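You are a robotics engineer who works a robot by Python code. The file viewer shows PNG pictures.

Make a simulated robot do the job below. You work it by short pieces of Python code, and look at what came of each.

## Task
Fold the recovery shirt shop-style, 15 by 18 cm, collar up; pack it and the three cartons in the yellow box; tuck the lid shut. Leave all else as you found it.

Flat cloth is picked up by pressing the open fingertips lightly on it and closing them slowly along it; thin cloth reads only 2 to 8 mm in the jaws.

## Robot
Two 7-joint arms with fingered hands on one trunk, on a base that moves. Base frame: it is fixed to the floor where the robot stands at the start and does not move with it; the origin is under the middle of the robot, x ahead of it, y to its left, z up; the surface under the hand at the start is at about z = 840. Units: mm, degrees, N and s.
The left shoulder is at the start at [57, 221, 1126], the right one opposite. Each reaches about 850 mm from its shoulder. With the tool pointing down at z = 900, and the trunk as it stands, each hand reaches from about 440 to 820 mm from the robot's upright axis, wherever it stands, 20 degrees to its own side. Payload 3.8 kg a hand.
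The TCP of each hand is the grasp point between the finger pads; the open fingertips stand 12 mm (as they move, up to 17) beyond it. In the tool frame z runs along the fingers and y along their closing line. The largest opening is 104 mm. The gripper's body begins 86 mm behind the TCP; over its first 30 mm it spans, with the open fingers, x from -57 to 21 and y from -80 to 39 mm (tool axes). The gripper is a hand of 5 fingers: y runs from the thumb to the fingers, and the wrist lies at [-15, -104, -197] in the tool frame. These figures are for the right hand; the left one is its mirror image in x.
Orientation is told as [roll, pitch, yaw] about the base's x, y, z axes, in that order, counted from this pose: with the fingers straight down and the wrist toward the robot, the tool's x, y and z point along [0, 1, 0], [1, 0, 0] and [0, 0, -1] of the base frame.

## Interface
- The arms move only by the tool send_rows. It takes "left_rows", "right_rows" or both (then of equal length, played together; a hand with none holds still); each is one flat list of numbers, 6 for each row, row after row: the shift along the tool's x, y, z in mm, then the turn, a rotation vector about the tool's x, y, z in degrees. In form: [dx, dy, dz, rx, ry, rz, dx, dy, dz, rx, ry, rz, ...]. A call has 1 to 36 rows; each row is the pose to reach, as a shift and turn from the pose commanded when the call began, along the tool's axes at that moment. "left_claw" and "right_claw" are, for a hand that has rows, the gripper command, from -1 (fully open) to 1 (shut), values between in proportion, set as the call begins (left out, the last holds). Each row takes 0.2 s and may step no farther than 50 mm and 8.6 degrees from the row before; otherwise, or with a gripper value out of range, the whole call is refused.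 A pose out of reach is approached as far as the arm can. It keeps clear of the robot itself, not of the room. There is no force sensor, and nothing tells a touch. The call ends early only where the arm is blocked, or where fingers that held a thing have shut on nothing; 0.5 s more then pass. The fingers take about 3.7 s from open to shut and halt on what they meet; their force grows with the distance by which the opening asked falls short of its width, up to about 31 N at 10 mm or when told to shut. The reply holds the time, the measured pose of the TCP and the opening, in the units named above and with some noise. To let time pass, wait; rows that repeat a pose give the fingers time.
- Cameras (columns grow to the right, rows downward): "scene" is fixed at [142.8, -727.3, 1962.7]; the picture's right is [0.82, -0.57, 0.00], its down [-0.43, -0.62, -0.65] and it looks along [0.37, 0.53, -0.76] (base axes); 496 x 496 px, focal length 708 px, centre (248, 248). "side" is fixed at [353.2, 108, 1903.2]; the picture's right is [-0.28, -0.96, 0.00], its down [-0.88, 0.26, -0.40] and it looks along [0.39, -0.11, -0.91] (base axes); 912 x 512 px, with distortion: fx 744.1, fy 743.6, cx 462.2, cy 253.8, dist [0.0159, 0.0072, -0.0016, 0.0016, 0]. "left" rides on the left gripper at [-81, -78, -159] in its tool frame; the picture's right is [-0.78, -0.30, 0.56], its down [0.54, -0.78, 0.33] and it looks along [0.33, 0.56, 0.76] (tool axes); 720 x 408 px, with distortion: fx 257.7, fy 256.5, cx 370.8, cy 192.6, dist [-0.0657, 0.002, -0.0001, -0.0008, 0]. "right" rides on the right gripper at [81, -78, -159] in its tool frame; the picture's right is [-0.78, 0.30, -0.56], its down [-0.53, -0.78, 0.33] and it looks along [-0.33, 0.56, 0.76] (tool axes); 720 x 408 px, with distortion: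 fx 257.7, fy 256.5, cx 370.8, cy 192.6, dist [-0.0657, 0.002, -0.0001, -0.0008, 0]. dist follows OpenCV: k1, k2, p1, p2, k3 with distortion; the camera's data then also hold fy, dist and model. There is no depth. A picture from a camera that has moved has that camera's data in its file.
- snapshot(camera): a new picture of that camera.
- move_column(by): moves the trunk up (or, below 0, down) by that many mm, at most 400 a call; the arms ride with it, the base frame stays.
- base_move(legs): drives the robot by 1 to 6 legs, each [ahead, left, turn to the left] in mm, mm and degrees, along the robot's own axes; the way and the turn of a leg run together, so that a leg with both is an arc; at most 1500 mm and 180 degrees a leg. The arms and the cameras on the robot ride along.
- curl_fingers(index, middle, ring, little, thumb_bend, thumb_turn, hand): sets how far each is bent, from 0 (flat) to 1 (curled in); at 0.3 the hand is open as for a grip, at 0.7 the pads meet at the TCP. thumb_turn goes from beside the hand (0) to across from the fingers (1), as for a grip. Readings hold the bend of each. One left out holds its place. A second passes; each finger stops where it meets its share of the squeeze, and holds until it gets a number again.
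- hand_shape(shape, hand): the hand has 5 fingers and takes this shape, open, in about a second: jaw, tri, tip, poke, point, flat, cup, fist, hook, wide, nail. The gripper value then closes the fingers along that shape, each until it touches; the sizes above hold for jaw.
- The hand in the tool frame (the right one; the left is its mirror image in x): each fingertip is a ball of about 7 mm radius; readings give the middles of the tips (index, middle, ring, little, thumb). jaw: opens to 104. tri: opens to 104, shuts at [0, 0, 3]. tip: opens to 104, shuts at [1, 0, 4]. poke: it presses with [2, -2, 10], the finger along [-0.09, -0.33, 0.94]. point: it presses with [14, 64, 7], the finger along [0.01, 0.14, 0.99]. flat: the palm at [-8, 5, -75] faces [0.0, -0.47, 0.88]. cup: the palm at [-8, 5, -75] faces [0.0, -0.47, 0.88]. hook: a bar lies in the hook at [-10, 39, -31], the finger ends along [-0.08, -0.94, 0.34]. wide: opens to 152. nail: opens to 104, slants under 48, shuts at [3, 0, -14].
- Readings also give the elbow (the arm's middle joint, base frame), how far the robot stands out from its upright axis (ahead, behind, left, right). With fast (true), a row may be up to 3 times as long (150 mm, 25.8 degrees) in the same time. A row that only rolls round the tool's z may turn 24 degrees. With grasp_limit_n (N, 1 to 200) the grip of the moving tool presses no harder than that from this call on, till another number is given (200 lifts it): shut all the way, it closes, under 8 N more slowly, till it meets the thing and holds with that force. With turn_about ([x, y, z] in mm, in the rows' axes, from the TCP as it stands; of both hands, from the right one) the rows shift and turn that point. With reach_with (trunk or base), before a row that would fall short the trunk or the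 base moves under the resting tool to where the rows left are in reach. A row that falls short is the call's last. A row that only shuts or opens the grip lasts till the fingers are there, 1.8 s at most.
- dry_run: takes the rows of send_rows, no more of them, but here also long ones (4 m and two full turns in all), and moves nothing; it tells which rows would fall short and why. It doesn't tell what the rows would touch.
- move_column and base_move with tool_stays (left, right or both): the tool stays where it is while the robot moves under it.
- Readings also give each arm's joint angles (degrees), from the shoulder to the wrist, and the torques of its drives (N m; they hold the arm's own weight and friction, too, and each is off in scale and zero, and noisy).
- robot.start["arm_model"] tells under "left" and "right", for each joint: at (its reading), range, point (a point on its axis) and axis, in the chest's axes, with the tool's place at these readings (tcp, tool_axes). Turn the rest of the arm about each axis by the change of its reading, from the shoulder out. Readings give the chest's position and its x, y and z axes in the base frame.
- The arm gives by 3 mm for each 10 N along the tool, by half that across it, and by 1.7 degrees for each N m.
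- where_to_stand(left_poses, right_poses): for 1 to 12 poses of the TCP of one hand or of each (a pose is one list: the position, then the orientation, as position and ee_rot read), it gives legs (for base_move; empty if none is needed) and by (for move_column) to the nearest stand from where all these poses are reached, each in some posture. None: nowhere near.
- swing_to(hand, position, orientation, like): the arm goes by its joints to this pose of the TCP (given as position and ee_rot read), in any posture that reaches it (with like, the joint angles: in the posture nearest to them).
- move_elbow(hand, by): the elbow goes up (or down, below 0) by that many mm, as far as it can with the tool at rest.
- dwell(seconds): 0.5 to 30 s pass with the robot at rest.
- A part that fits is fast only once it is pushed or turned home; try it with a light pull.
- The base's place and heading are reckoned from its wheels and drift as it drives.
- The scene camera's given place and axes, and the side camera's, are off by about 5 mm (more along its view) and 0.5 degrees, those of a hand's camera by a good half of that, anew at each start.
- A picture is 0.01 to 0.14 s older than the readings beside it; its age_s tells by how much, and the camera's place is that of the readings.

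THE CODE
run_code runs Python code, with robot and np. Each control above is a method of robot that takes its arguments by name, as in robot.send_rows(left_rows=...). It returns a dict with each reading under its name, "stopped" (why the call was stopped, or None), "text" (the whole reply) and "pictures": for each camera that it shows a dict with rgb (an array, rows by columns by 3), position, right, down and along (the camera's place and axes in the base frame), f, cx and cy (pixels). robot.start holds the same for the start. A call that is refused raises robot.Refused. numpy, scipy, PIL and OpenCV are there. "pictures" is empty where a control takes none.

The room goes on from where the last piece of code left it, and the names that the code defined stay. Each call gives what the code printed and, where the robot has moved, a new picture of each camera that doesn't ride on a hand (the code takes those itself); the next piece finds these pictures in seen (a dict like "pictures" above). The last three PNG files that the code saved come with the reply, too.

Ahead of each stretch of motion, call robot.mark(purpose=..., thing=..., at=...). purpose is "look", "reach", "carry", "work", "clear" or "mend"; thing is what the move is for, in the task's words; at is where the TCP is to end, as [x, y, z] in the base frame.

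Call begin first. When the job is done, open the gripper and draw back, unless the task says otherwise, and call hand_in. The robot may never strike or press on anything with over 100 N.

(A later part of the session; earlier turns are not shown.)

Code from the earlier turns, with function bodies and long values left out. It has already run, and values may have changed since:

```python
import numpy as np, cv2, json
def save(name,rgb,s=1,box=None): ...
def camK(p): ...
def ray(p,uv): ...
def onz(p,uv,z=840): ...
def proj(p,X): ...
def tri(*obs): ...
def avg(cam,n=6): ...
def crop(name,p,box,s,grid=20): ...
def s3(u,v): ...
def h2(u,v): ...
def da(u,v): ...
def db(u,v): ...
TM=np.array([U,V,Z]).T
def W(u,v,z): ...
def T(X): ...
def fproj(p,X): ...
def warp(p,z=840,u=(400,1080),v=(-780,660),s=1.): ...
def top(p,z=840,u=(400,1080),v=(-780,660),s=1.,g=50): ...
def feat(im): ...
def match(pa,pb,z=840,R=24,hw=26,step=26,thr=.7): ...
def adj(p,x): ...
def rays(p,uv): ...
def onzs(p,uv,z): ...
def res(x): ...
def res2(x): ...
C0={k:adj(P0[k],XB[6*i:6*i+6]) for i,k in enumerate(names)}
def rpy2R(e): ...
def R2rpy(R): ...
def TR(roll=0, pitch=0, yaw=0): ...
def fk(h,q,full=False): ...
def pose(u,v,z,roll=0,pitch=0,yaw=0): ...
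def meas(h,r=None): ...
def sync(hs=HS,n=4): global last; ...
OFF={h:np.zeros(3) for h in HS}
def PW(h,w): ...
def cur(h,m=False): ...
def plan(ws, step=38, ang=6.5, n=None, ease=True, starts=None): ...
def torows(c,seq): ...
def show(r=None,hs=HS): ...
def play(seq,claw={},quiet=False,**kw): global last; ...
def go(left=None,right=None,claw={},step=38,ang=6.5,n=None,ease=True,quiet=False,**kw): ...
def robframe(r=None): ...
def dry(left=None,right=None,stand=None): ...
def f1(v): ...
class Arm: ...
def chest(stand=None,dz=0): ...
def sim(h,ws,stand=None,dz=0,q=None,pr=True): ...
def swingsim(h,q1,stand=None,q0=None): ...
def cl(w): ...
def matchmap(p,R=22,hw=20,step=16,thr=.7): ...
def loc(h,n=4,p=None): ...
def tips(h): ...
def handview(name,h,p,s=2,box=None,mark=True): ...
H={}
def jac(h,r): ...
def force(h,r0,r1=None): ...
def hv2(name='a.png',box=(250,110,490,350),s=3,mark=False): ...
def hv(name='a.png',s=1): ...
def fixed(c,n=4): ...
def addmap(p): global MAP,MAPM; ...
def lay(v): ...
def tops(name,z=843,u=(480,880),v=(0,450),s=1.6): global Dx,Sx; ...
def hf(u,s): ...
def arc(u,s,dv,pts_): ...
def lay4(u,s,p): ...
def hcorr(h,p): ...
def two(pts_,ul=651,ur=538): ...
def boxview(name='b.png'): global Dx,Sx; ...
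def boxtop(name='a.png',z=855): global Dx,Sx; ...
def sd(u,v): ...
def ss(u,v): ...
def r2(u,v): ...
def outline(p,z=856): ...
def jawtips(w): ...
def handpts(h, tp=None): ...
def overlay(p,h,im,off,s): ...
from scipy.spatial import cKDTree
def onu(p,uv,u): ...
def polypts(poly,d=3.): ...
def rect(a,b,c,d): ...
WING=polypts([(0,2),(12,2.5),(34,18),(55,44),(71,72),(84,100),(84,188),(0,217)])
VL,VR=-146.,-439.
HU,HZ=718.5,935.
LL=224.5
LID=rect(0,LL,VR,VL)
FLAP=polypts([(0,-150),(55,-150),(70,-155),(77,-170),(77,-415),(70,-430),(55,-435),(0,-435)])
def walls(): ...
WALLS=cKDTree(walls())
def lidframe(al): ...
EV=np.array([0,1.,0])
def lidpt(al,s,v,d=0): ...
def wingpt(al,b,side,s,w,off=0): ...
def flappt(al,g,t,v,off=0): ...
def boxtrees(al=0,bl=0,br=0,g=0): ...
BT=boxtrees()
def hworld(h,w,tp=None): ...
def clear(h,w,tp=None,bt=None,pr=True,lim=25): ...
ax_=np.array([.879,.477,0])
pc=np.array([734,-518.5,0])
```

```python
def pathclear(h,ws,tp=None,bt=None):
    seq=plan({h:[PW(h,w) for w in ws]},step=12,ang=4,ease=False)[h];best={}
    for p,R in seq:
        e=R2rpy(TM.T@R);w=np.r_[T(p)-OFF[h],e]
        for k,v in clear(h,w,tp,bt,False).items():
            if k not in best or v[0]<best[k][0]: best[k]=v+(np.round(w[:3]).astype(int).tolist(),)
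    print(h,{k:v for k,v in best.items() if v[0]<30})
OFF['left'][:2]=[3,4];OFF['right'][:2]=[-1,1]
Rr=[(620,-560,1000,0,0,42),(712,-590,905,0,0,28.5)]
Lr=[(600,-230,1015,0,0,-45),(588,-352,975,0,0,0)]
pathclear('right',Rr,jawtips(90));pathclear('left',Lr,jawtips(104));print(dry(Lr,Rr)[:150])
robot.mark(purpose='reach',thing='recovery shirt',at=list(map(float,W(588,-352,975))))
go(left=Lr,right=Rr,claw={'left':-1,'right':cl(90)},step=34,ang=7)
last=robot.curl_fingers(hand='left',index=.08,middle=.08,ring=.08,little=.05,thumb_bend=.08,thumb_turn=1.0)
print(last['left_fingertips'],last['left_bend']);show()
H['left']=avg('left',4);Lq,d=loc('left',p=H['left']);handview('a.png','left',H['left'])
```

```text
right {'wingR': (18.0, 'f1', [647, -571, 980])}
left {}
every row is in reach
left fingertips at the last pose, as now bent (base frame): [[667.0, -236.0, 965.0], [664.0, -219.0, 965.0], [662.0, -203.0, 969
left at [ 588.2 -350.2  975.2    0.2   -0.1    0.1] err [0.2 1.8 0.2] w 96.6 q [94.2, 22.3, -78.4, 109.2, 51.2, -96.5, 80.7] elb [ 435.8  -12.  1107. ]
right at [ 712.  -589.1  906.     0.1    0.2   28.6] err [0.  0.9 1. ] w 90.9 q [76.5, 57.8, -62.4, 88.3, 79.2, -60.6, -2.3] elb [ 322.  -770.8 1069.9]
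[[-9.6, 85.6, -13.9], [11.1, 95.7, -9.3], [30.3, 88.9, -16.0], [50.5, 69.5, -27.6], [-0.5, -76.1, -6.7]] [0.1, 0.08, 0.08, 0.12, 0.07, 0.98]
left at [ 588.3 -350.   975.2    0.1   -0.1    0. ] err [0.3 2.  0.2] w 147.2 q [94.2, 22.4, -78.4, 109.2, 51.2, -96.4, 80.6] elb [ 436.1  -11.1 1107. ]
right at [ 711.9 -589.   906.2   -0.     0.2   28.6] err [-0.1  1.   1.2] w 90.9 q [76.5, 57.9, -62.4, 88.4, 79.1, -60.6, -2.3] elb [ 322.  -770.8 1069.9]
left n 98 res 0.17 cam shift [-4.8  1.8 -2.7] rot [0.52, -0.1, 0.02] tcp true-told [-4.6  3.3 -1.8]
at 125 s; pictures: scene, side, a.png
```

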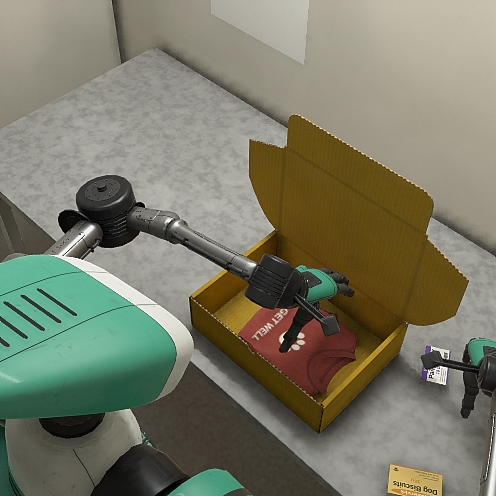

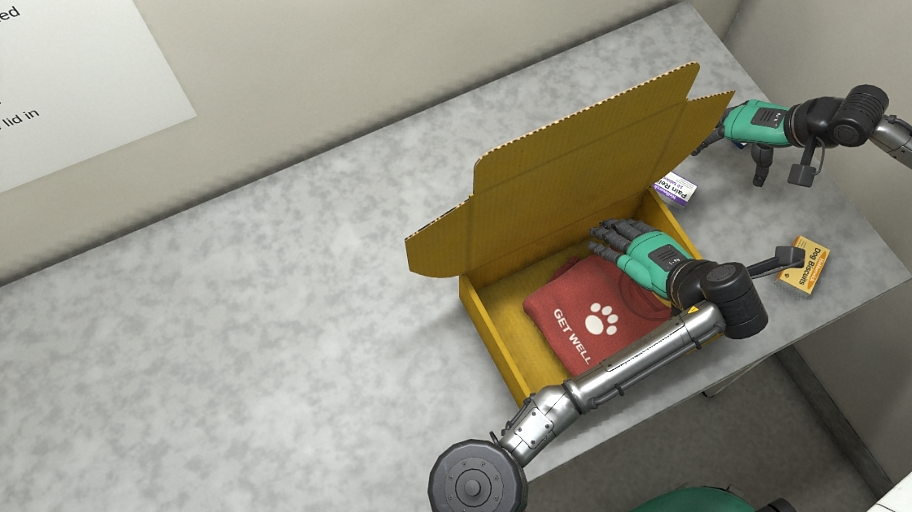

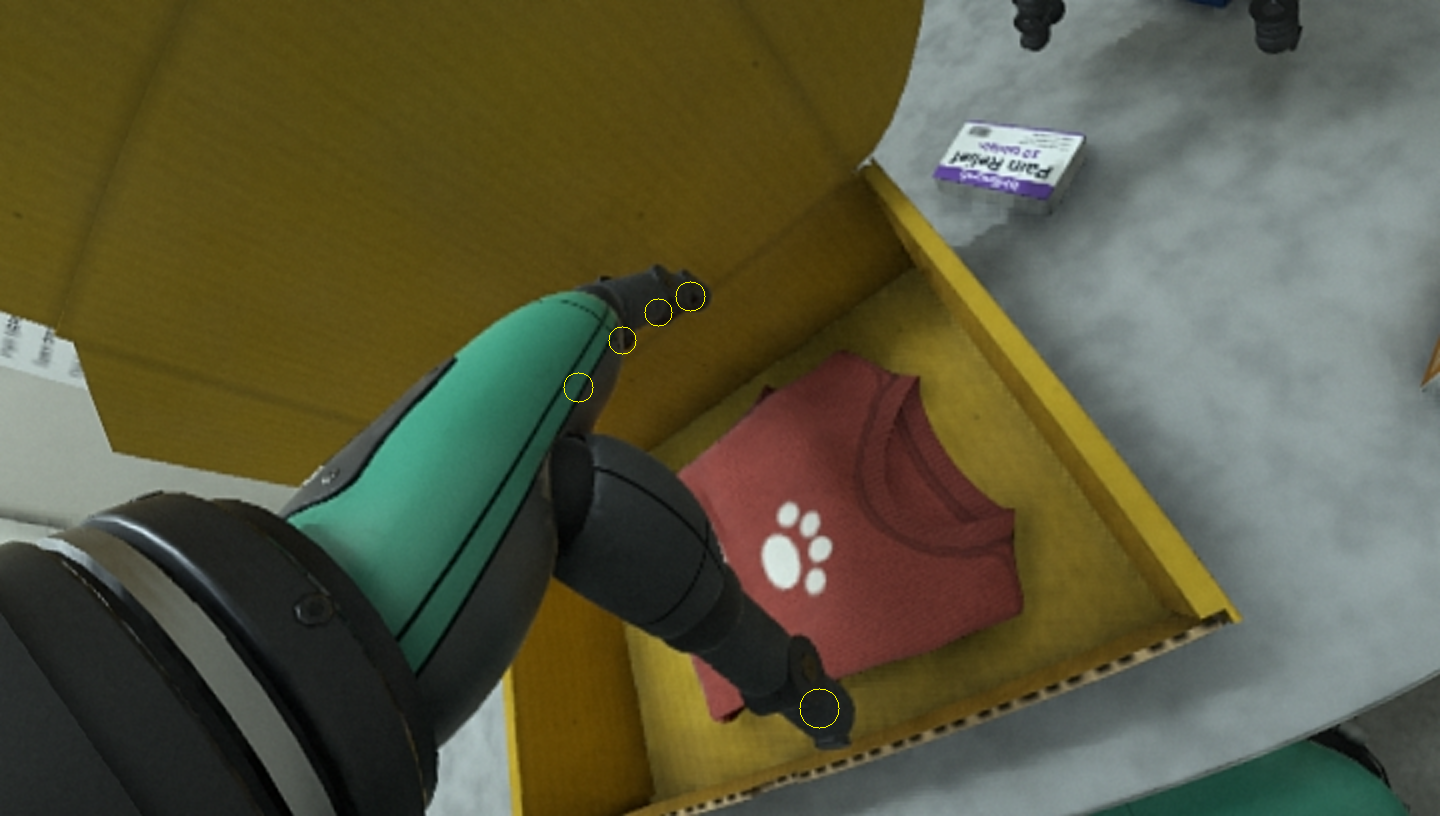

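```python
OFF['left']=np.array([4.6,-3.3,-1.])
def attip(h,i,X,rpy,tp=None):
    t=np.array(last[h+'_fingertips'][i]) if tp is None else np.array(tp)
    return list(np.array(X,float)-rpy2R(rpy)@t)+list(rpy)
def tipsw(h,w): return np.array(last[h+'_fingertips'])@rpy2R(w[3:]).T+w[:3]
rp=(0,7,16)
w0=attip('left',1,(703,-311,890),rp);w1=attip('left',1,(705,-311,852),rp);w2=attip('left',1,(681,-318,852),rp)
for w in (w0,w1,w2): clear('left',w);print(tipsw('left',w))
print(dry([w0,w1,w2])[:100]);sim('left',[w0,w1,w2])
```

```text
[ 614 -348  892    0    7   16] {'walls': (7.1, 'f1'), 'lid': (23.7, 'f0')}
[[ 699.6 -333.5  895.8]
 [ 703.  -311.   890. ]
 [ 692.  -294.2  897.5]
 [ 669.3 -279.7  911.4]
 [ 542.  -369.2  908.4]]
[ 616 -348  854    0    7   16] {'walls': (5.0, 'f1'), 'table': (5.0, 'f1')}
[[ 701.6 -333.5  857.8]
 [ 705.  -311.   852. ]
 [ 694.  -294.2  859.5]
 [ 671.3 -279.7  873.4]
 [ 544.  -369.2  870.4]]
[ 592 -355  854    0    7   16] {'walls': (18.5, 'thumb'), 'table': (5.0, 'f1')}
[[ 677.6 -340.5  857.8]
 [ 681.  -318.   852. ]
 [ 670.  -301.2  859.5]
 [ 647.3 -286.7  873.4]
 [ 520.  -376.2  870.4]]
every row is in reach
left fingertips at the last pose, as now bent (base frame): [[734.0, -214.0, 8
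[ 614 -348  892    0    7   16] e0 m24(j6) [ 96  16 -91  94  57 -91  95] elb [ 444  -43 1111] wr [ 538 -359 1100]
[ 616 -348  854    0    7   16] e0 m25(j6) [ 90  16 -90  93  51 -90  94] elb [ 441  -45 1078] wr [ 540 -359 1062]
[ 592 -355  854    0    7   16] e0 m24(j6) [ 91  16 -92  97  52 -91  99] elb [ 442  -46 1085] wr [ 516 -366 1062]
at 125 s; pictures: scene, side
```

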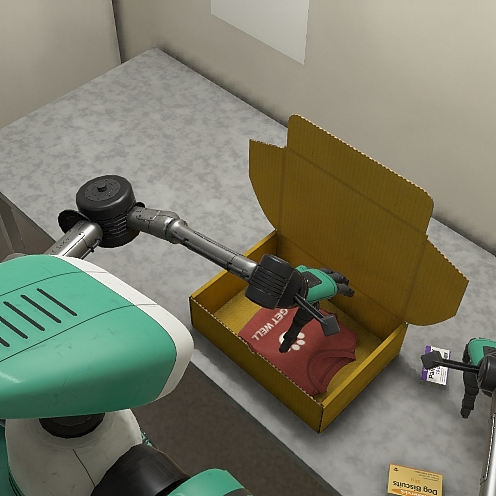

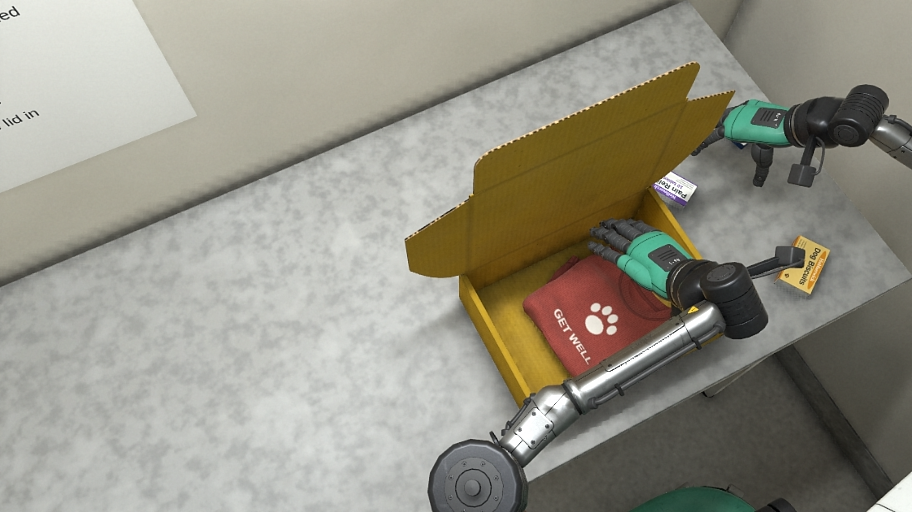

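```python
robot.mark(purpose='work',thing='recovery shirt',at=list(map(float,W(*w2[:3]))))
w2=attip('left',1,(672,-319,852),rp)
go(left=[w0,w1],step=24)
H['left']=avg('left',3);a_=handview(None,'left',H['left'],3,(240,110,560,400))
go(left=[w2],n=5)
H['left']=avg('left',3);save('a.png',np.hstack([a_,handview(None,'left',H['left'],3,(240,110,560,400))]))
boxtop('b.png')
```

```text
left at [ 616.3 -347.   854.6   -0.1    7.    16.1] err [0.6 1.1 0.2] w 149.1 q [85.0, 15.7, -84.8, 93.0, 46.3, -92.9, 91.4] elb [ 436.   -44.4 1059.1]
left at [ 583.1 -354.9  854.9   -0.1    7.    16.1] err [0.4 1.3 0.5] w 149.1 q [83.8, 15.9, -84.9, 99.1, 45.5, -96.7, 95.8] elb [ 435.1  -44.2 1052.9]
at 129 s; pictures: scene, side, a.png, b.png
```

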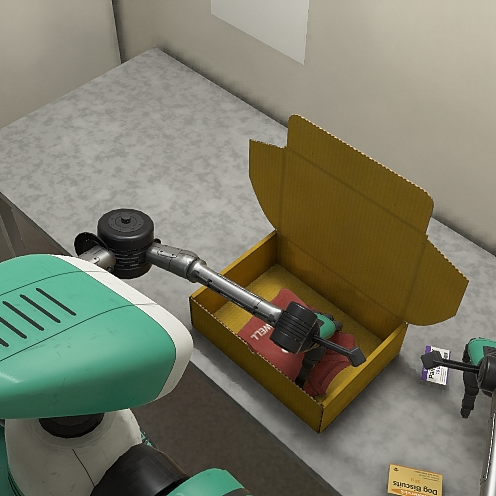

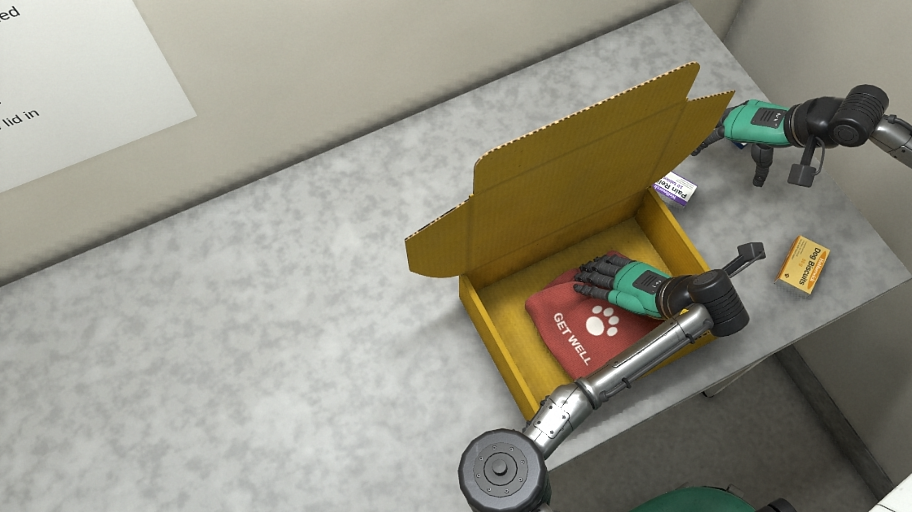

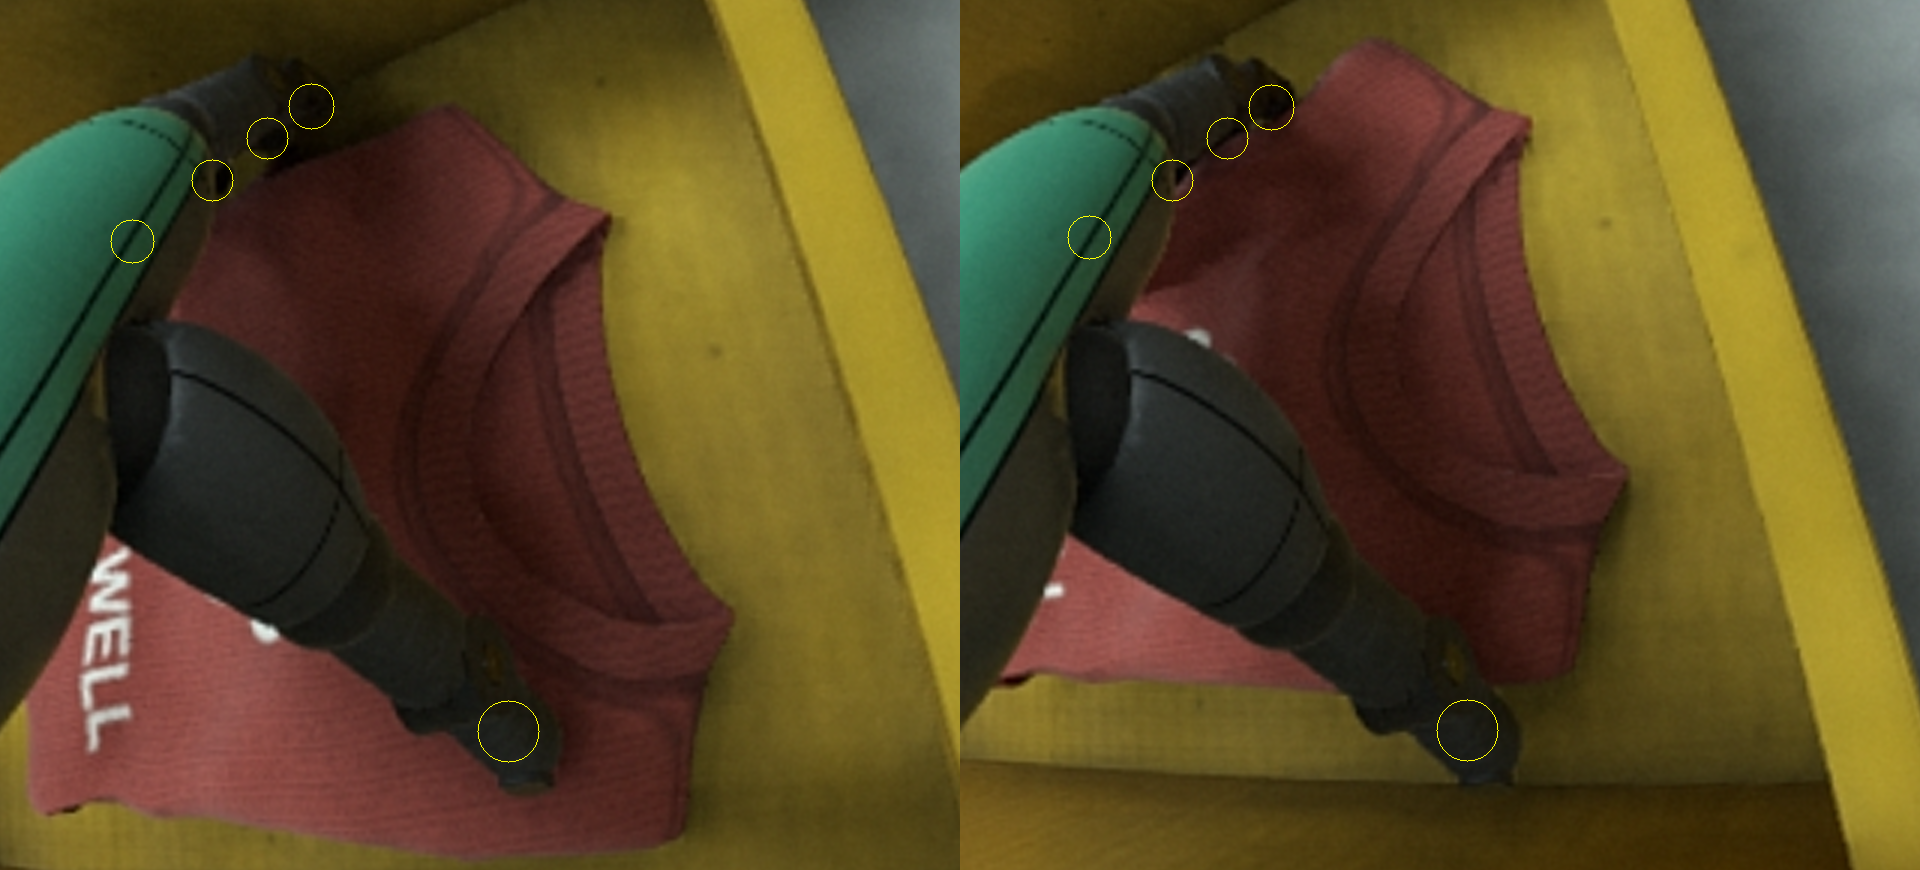

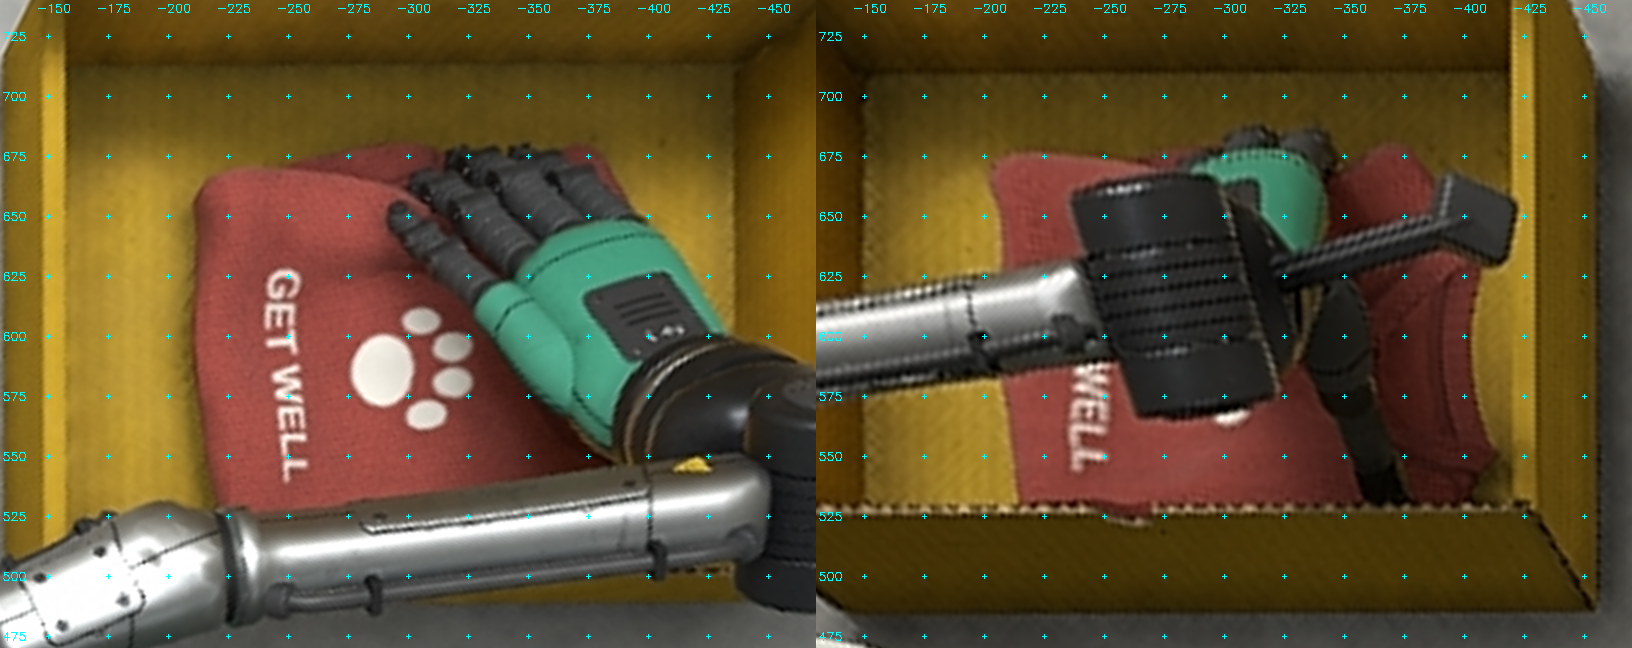

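```python
rp2=(0,1,16)
w3=attip('left',4,(507,-378,853.5),rp2);w4=attip('left',4,(536,-374,853.5),(0,0.5,16))
for w in (w3,w4): clear('left',w);print(tipsw('left',w)[[1,4]])
robot.mark(purpose='work',thing='recovery shirt',at=list(map(float,W(*w4[:3]))))
r0=last
go(left=[w3],n=3);print(force('left',r0))
H['left']=avg('left',3);a_=handview(None,'left',H['left'],3,(240,110,560,400),False)
go(left=[w4],n=5);print(force('left',r0))
H['left']=avg('left',3);save('a.png',np.hstack([a_,handview(None,'left',H['left'],3,(240,110,560,400),False)]))
boxtop('b.png')
```

```text
[ 580 -357  845    0    1   16] {'walls': (5.6, 'thumb'), 'table': (6.0, 'thumb')}
[[ 669.  -319.5  853.1]
 [ 507.  -378.   853.5]]
[ 609 -353  846    0    0   16] {'walls': (12.0, 'f1'), 'table': (6.0, 'thumb')}
[[ 698.  -315.5  854.6]
 [ 536.  -374.   853.5]]
left at [ 580.5 -355.5  846.1   -0.3    1.    16. ] err [0.6 1.1 0.6] w 149.1 q [84.7, 15.7, -89.4, 102.2, 40.1, -96.9, 100.6] elb [ 436.   -45.4 1054. ]
[ 0.2 -1.8  1.4]
left at [ 609.7 -350.9  846.3    0.1    0.7   15.9] err [0.7 1.7 0.2] w 149.1 q [85.1, 15.3, -88.7, 97.0, 39.9, -94.0, 96.7] elb [ 436.6  -47.5 1056. ]
[-0.3 -0.3  0.4]
at 131 s; pictures: scene, side, a.png, b.png
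```

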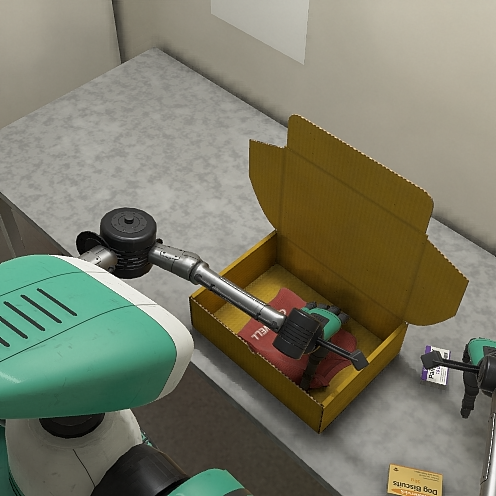

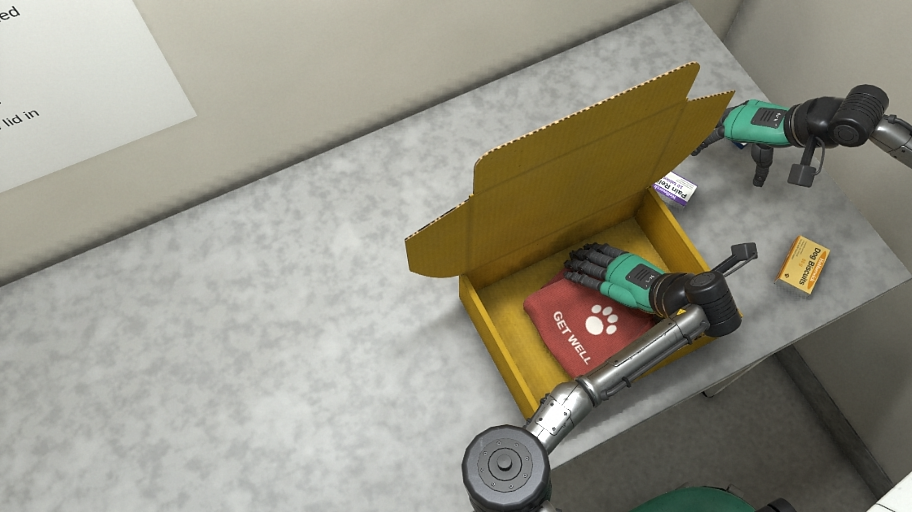

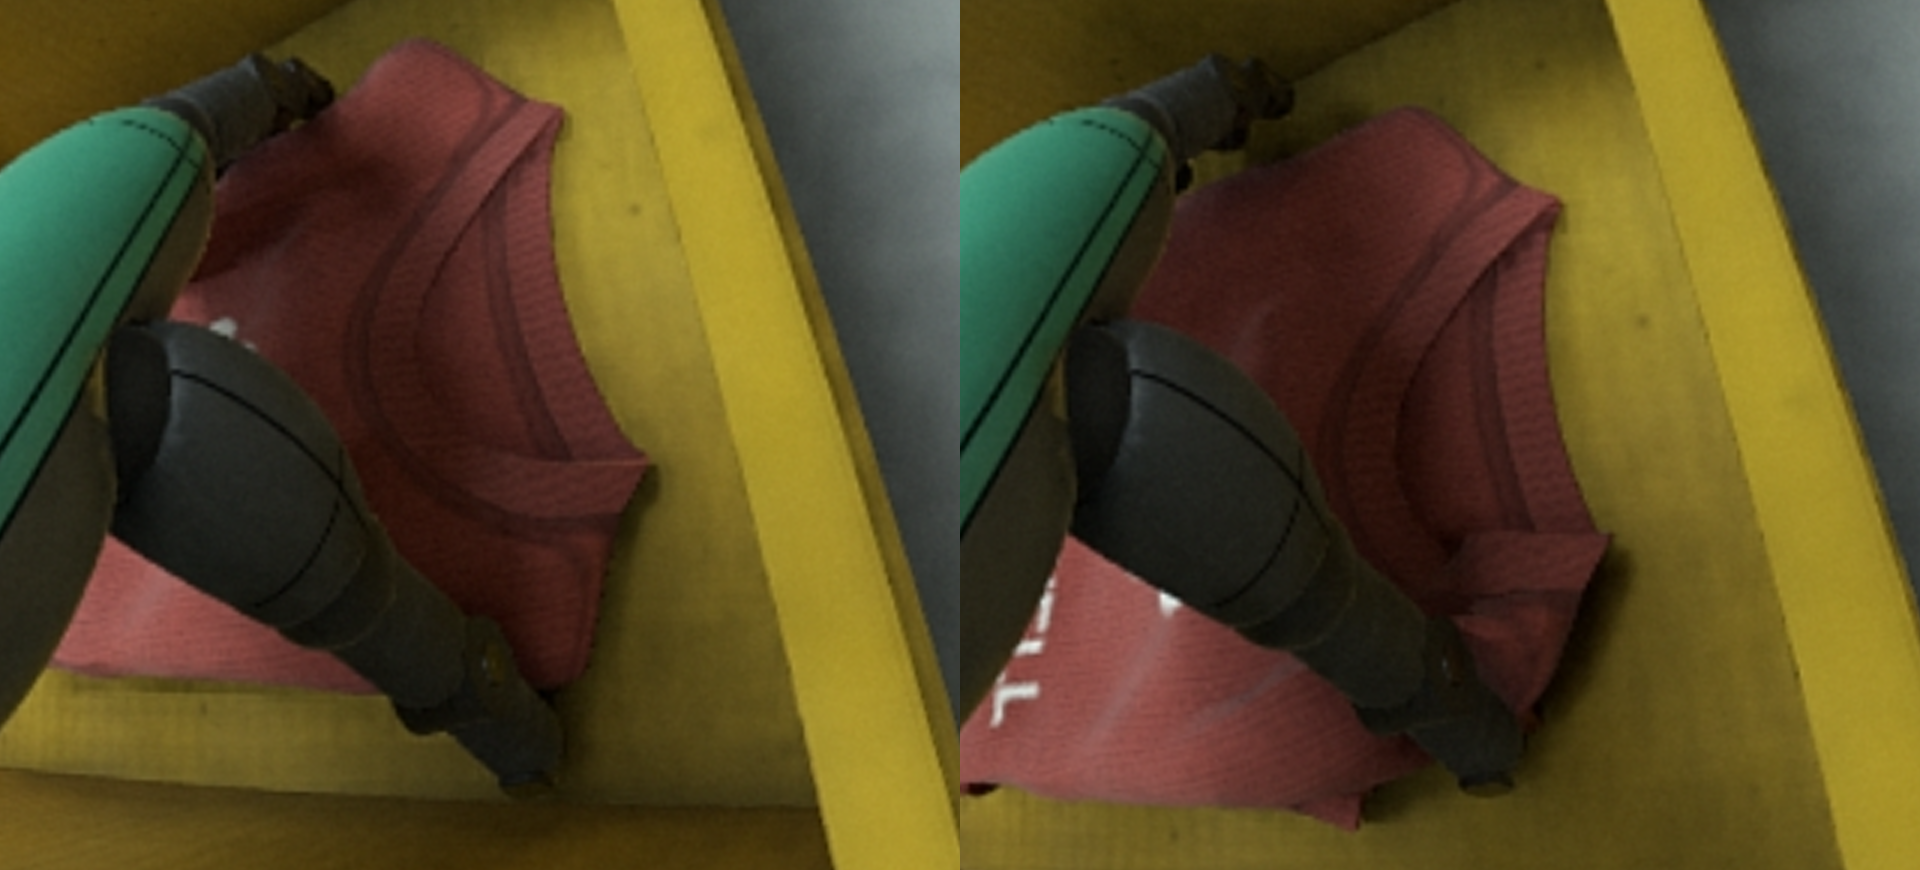

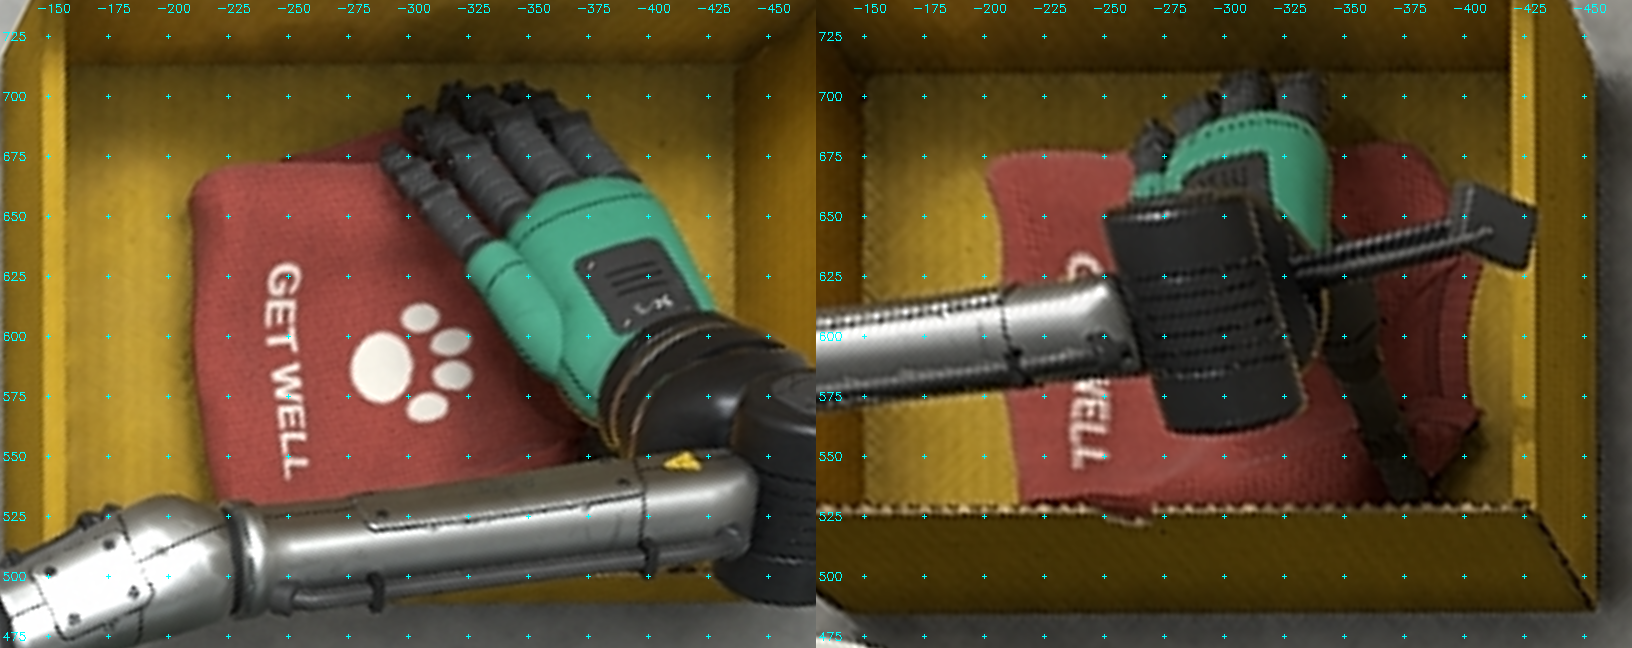

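```python
robot.mark(purpose='work',thing='recovery shirt',at=list(map(float,W(637,-318,854))))
go(left=[(606,-352,866,0,1,15),(612,-330,895,0,2,8)],step=22)
last=robot.curl_fingers(hand='left',index=.3,middle=.3,ring=.3,little=.3,thumb_bend=.08)
print(last['left_fingertips'])
rp=(0,3,4)
w0=attip('left',1,(697,-304,878),rp);w1=attip('left',1,(698,-304,848),rp)
for w in (w0,w1): clear('left',w);print(tipsw('left',w))
H['left']=avg('left',4);Lq,d=loc('left',p=H['left']);handview('a.png','left',H['left'])
boxtop('b.png')
```

```text
left at [ 611.9 -328.5  895.5   -0.1    1.7    8. ] err [-0.1  1.5  0.5] w 149.1 q [89.4, 22.3, -84.9, 103.3, 45.9, -91.8, 86.9] elb [ 433.9  -12.5 1080.1]
[[-6.1, 64.8, -0.1], [10.8, 60.2, 3.6], [26.7, 59.4, 0.2], [43.6, 57.1, -18.8], [-0.5, -76.1, -6.7]]
[ 638 -319  885    0    3    4] {'walls': (6.3, 'f1'), 'lid': (9.7, 'f1')}
[[ 703.  -320.5  881.5]
 [ 697.  -304.   878. ]
 [ 695.3 -288.2  881.4]
 [ 692.8 -271.4  900.5]
 [ 562.5 -324.7  895.4]]
[ 639 -319  855    0    3    4] {'walls': (5.3, 'f1'), 'table': (1.0, 'f1')}
[[ 704.  -320.5  851.5]
 [ 698.  -304.   848. ]
 [ 696.3 -288.2  851.4]
 [ 693.8 -271.4  870.5]
 [ 563.5 -324.7  865.4]]
left n 14 res 0.27 cam shift [-2.9 -0.1 -3.2] rot [0.29, 0.26, 0.42] tcp true-told [-4.3  1.2 -3.1]
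at 134 s; pictures: scene, side, a.png, b.png
```

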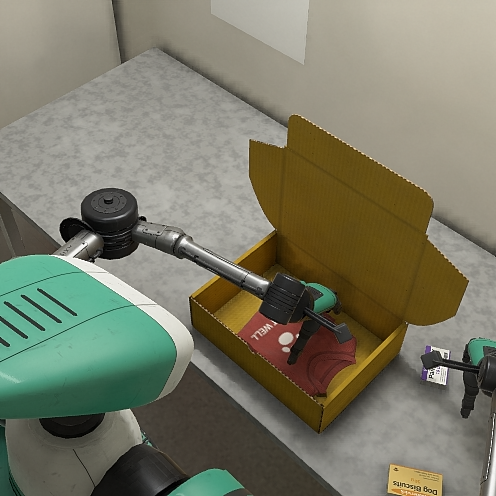

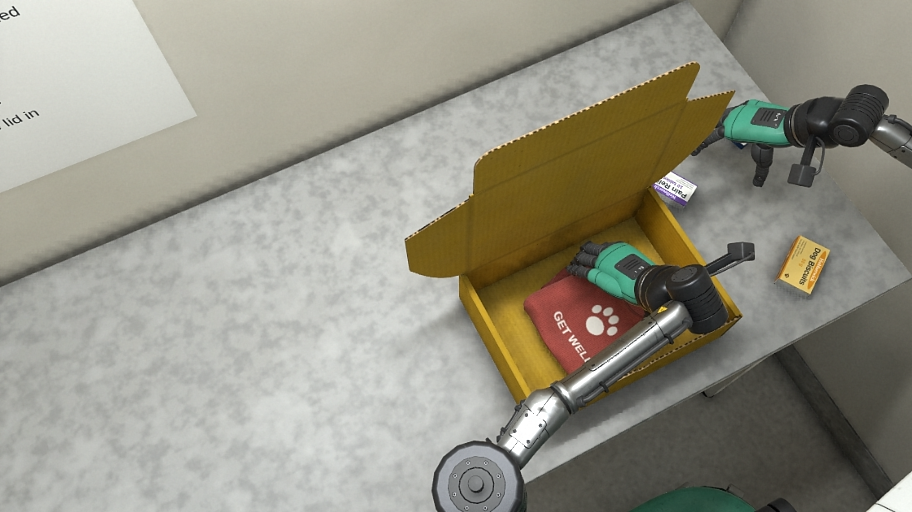

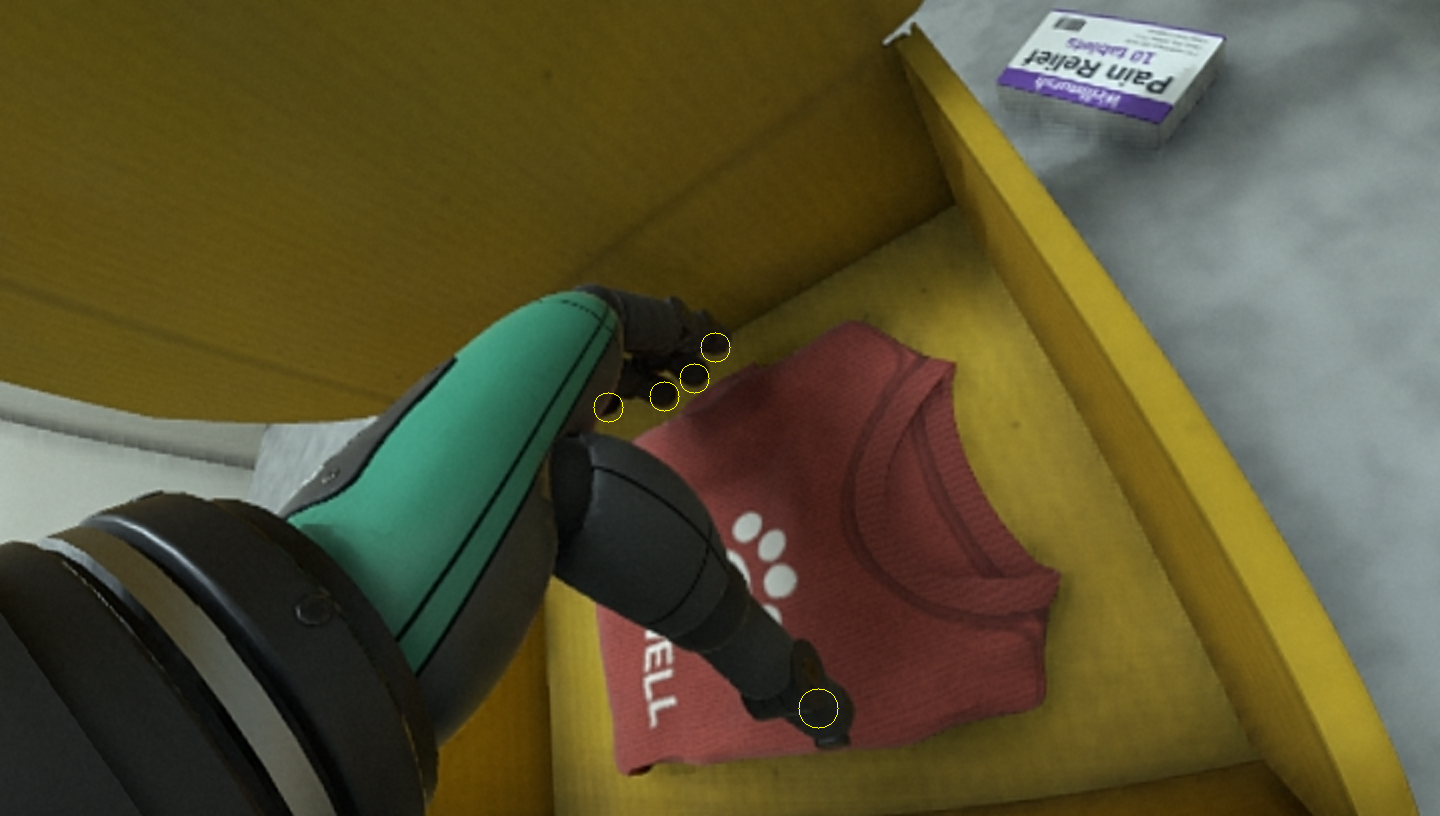

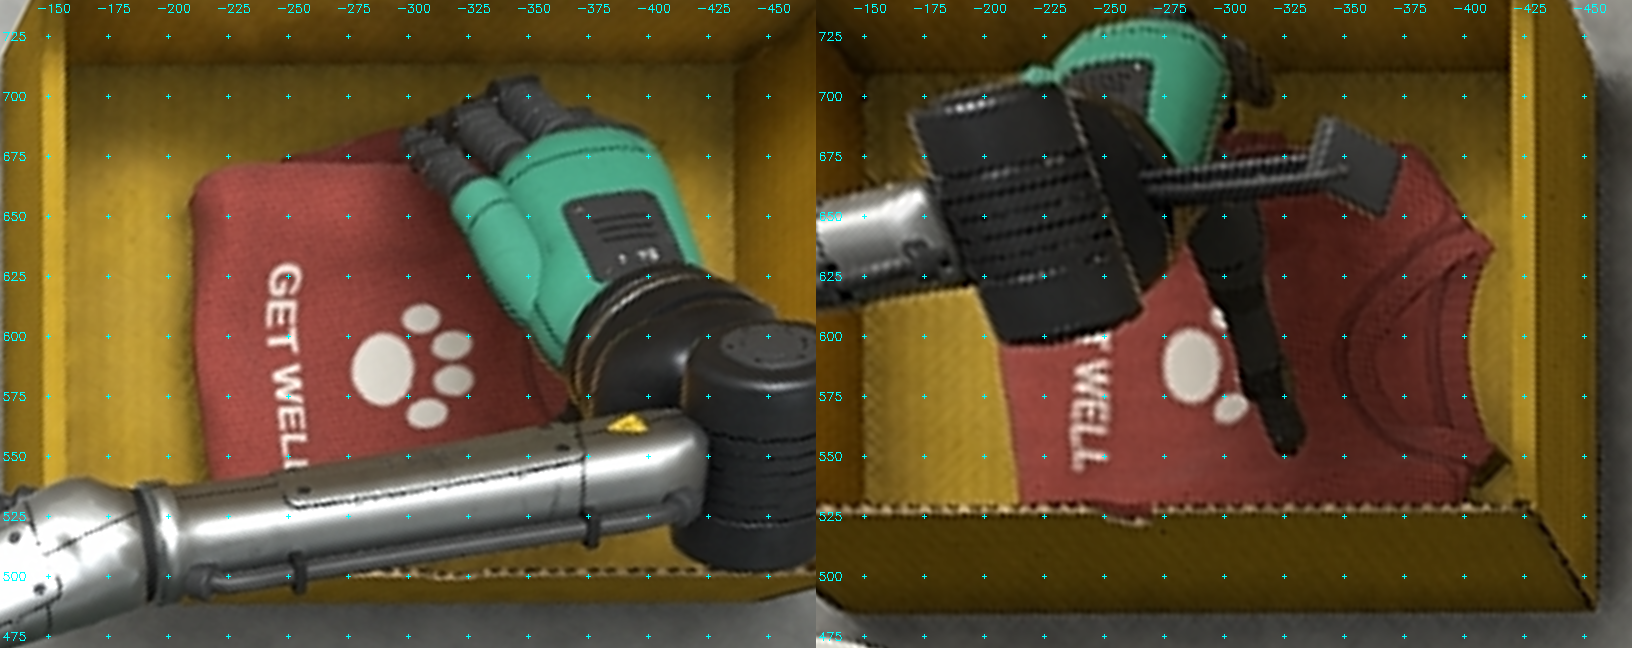

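```python
save('c.png',top(Lq,852,(470,740),(-470,-130),2.4,25))
rp=(0,2,4)
w0=attip('left',1,(695,-304,880),rp);w1=attip('left',1,(696,-304,852),rp)
go(left=[w0,w1],step=20);r0=last
w1=attip('left',1,(696,-304,848),rp);go(left=[w1],n=1);print(force('left',r0))
H['left']=avg('left',3);a_=handview(None,'left',H['left'],3,(240,110,560,400),False)
last=robot.curl_fingers(hand='left',index=.56,middle=.56,ring=.56,thumb_bend=.08);show(hs=['left']);print(tipsw('left',list(cur('left',True))),force('left',r0))
H['left']=avg('left',3);save('a.png',np.hstack([a_,handview(None,'left',H['left'],3,(240,110,560,400),False)]))
boxtop('b.png')
```

```text
left at [ 637.1 -317.8  857.6   -0.1    2.     4. ] err [ 0.2  1.2 -0.1] w 120.0 q [86.0, 24.0, -86.3, 98.8, 43.2, -83.5, 80.6] elb [ 427.2   -4.2 1064.1]
left at [ 637.6 -318.5  853.    -0.1    2.     4. ] err [-0.3  0.8 -0.9] w 120.0 q [85.6, 23.8, -86.5, 98.3, 42.8, -83.1, 80.7] elb [ 428.1   -5.4 1061.2]
[ 0.4 -0.5 -0. ]
left at [ 637.9 -318.4  854.1   -0.1    1.9    4. ] err [-0.   0.9  0.2] w 91.0 q [85.7, 23.8, -86.5, 98.3, 42.8, -83.1, 80.7] elb [ 428.    -5.3 1062.1]
[[ 666.8 -323.5  847.2]
 [ 661.8 -305.1  848. ]
 [ 661.8 -289.6  853.5]
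 [ 691.9 -271.1  871.2]
 [ 562.3 -324.1  863.3]] [0.5 0.9 0.6]
at 138 s; pictures: scene, side, c.png, a.png, b.png
```

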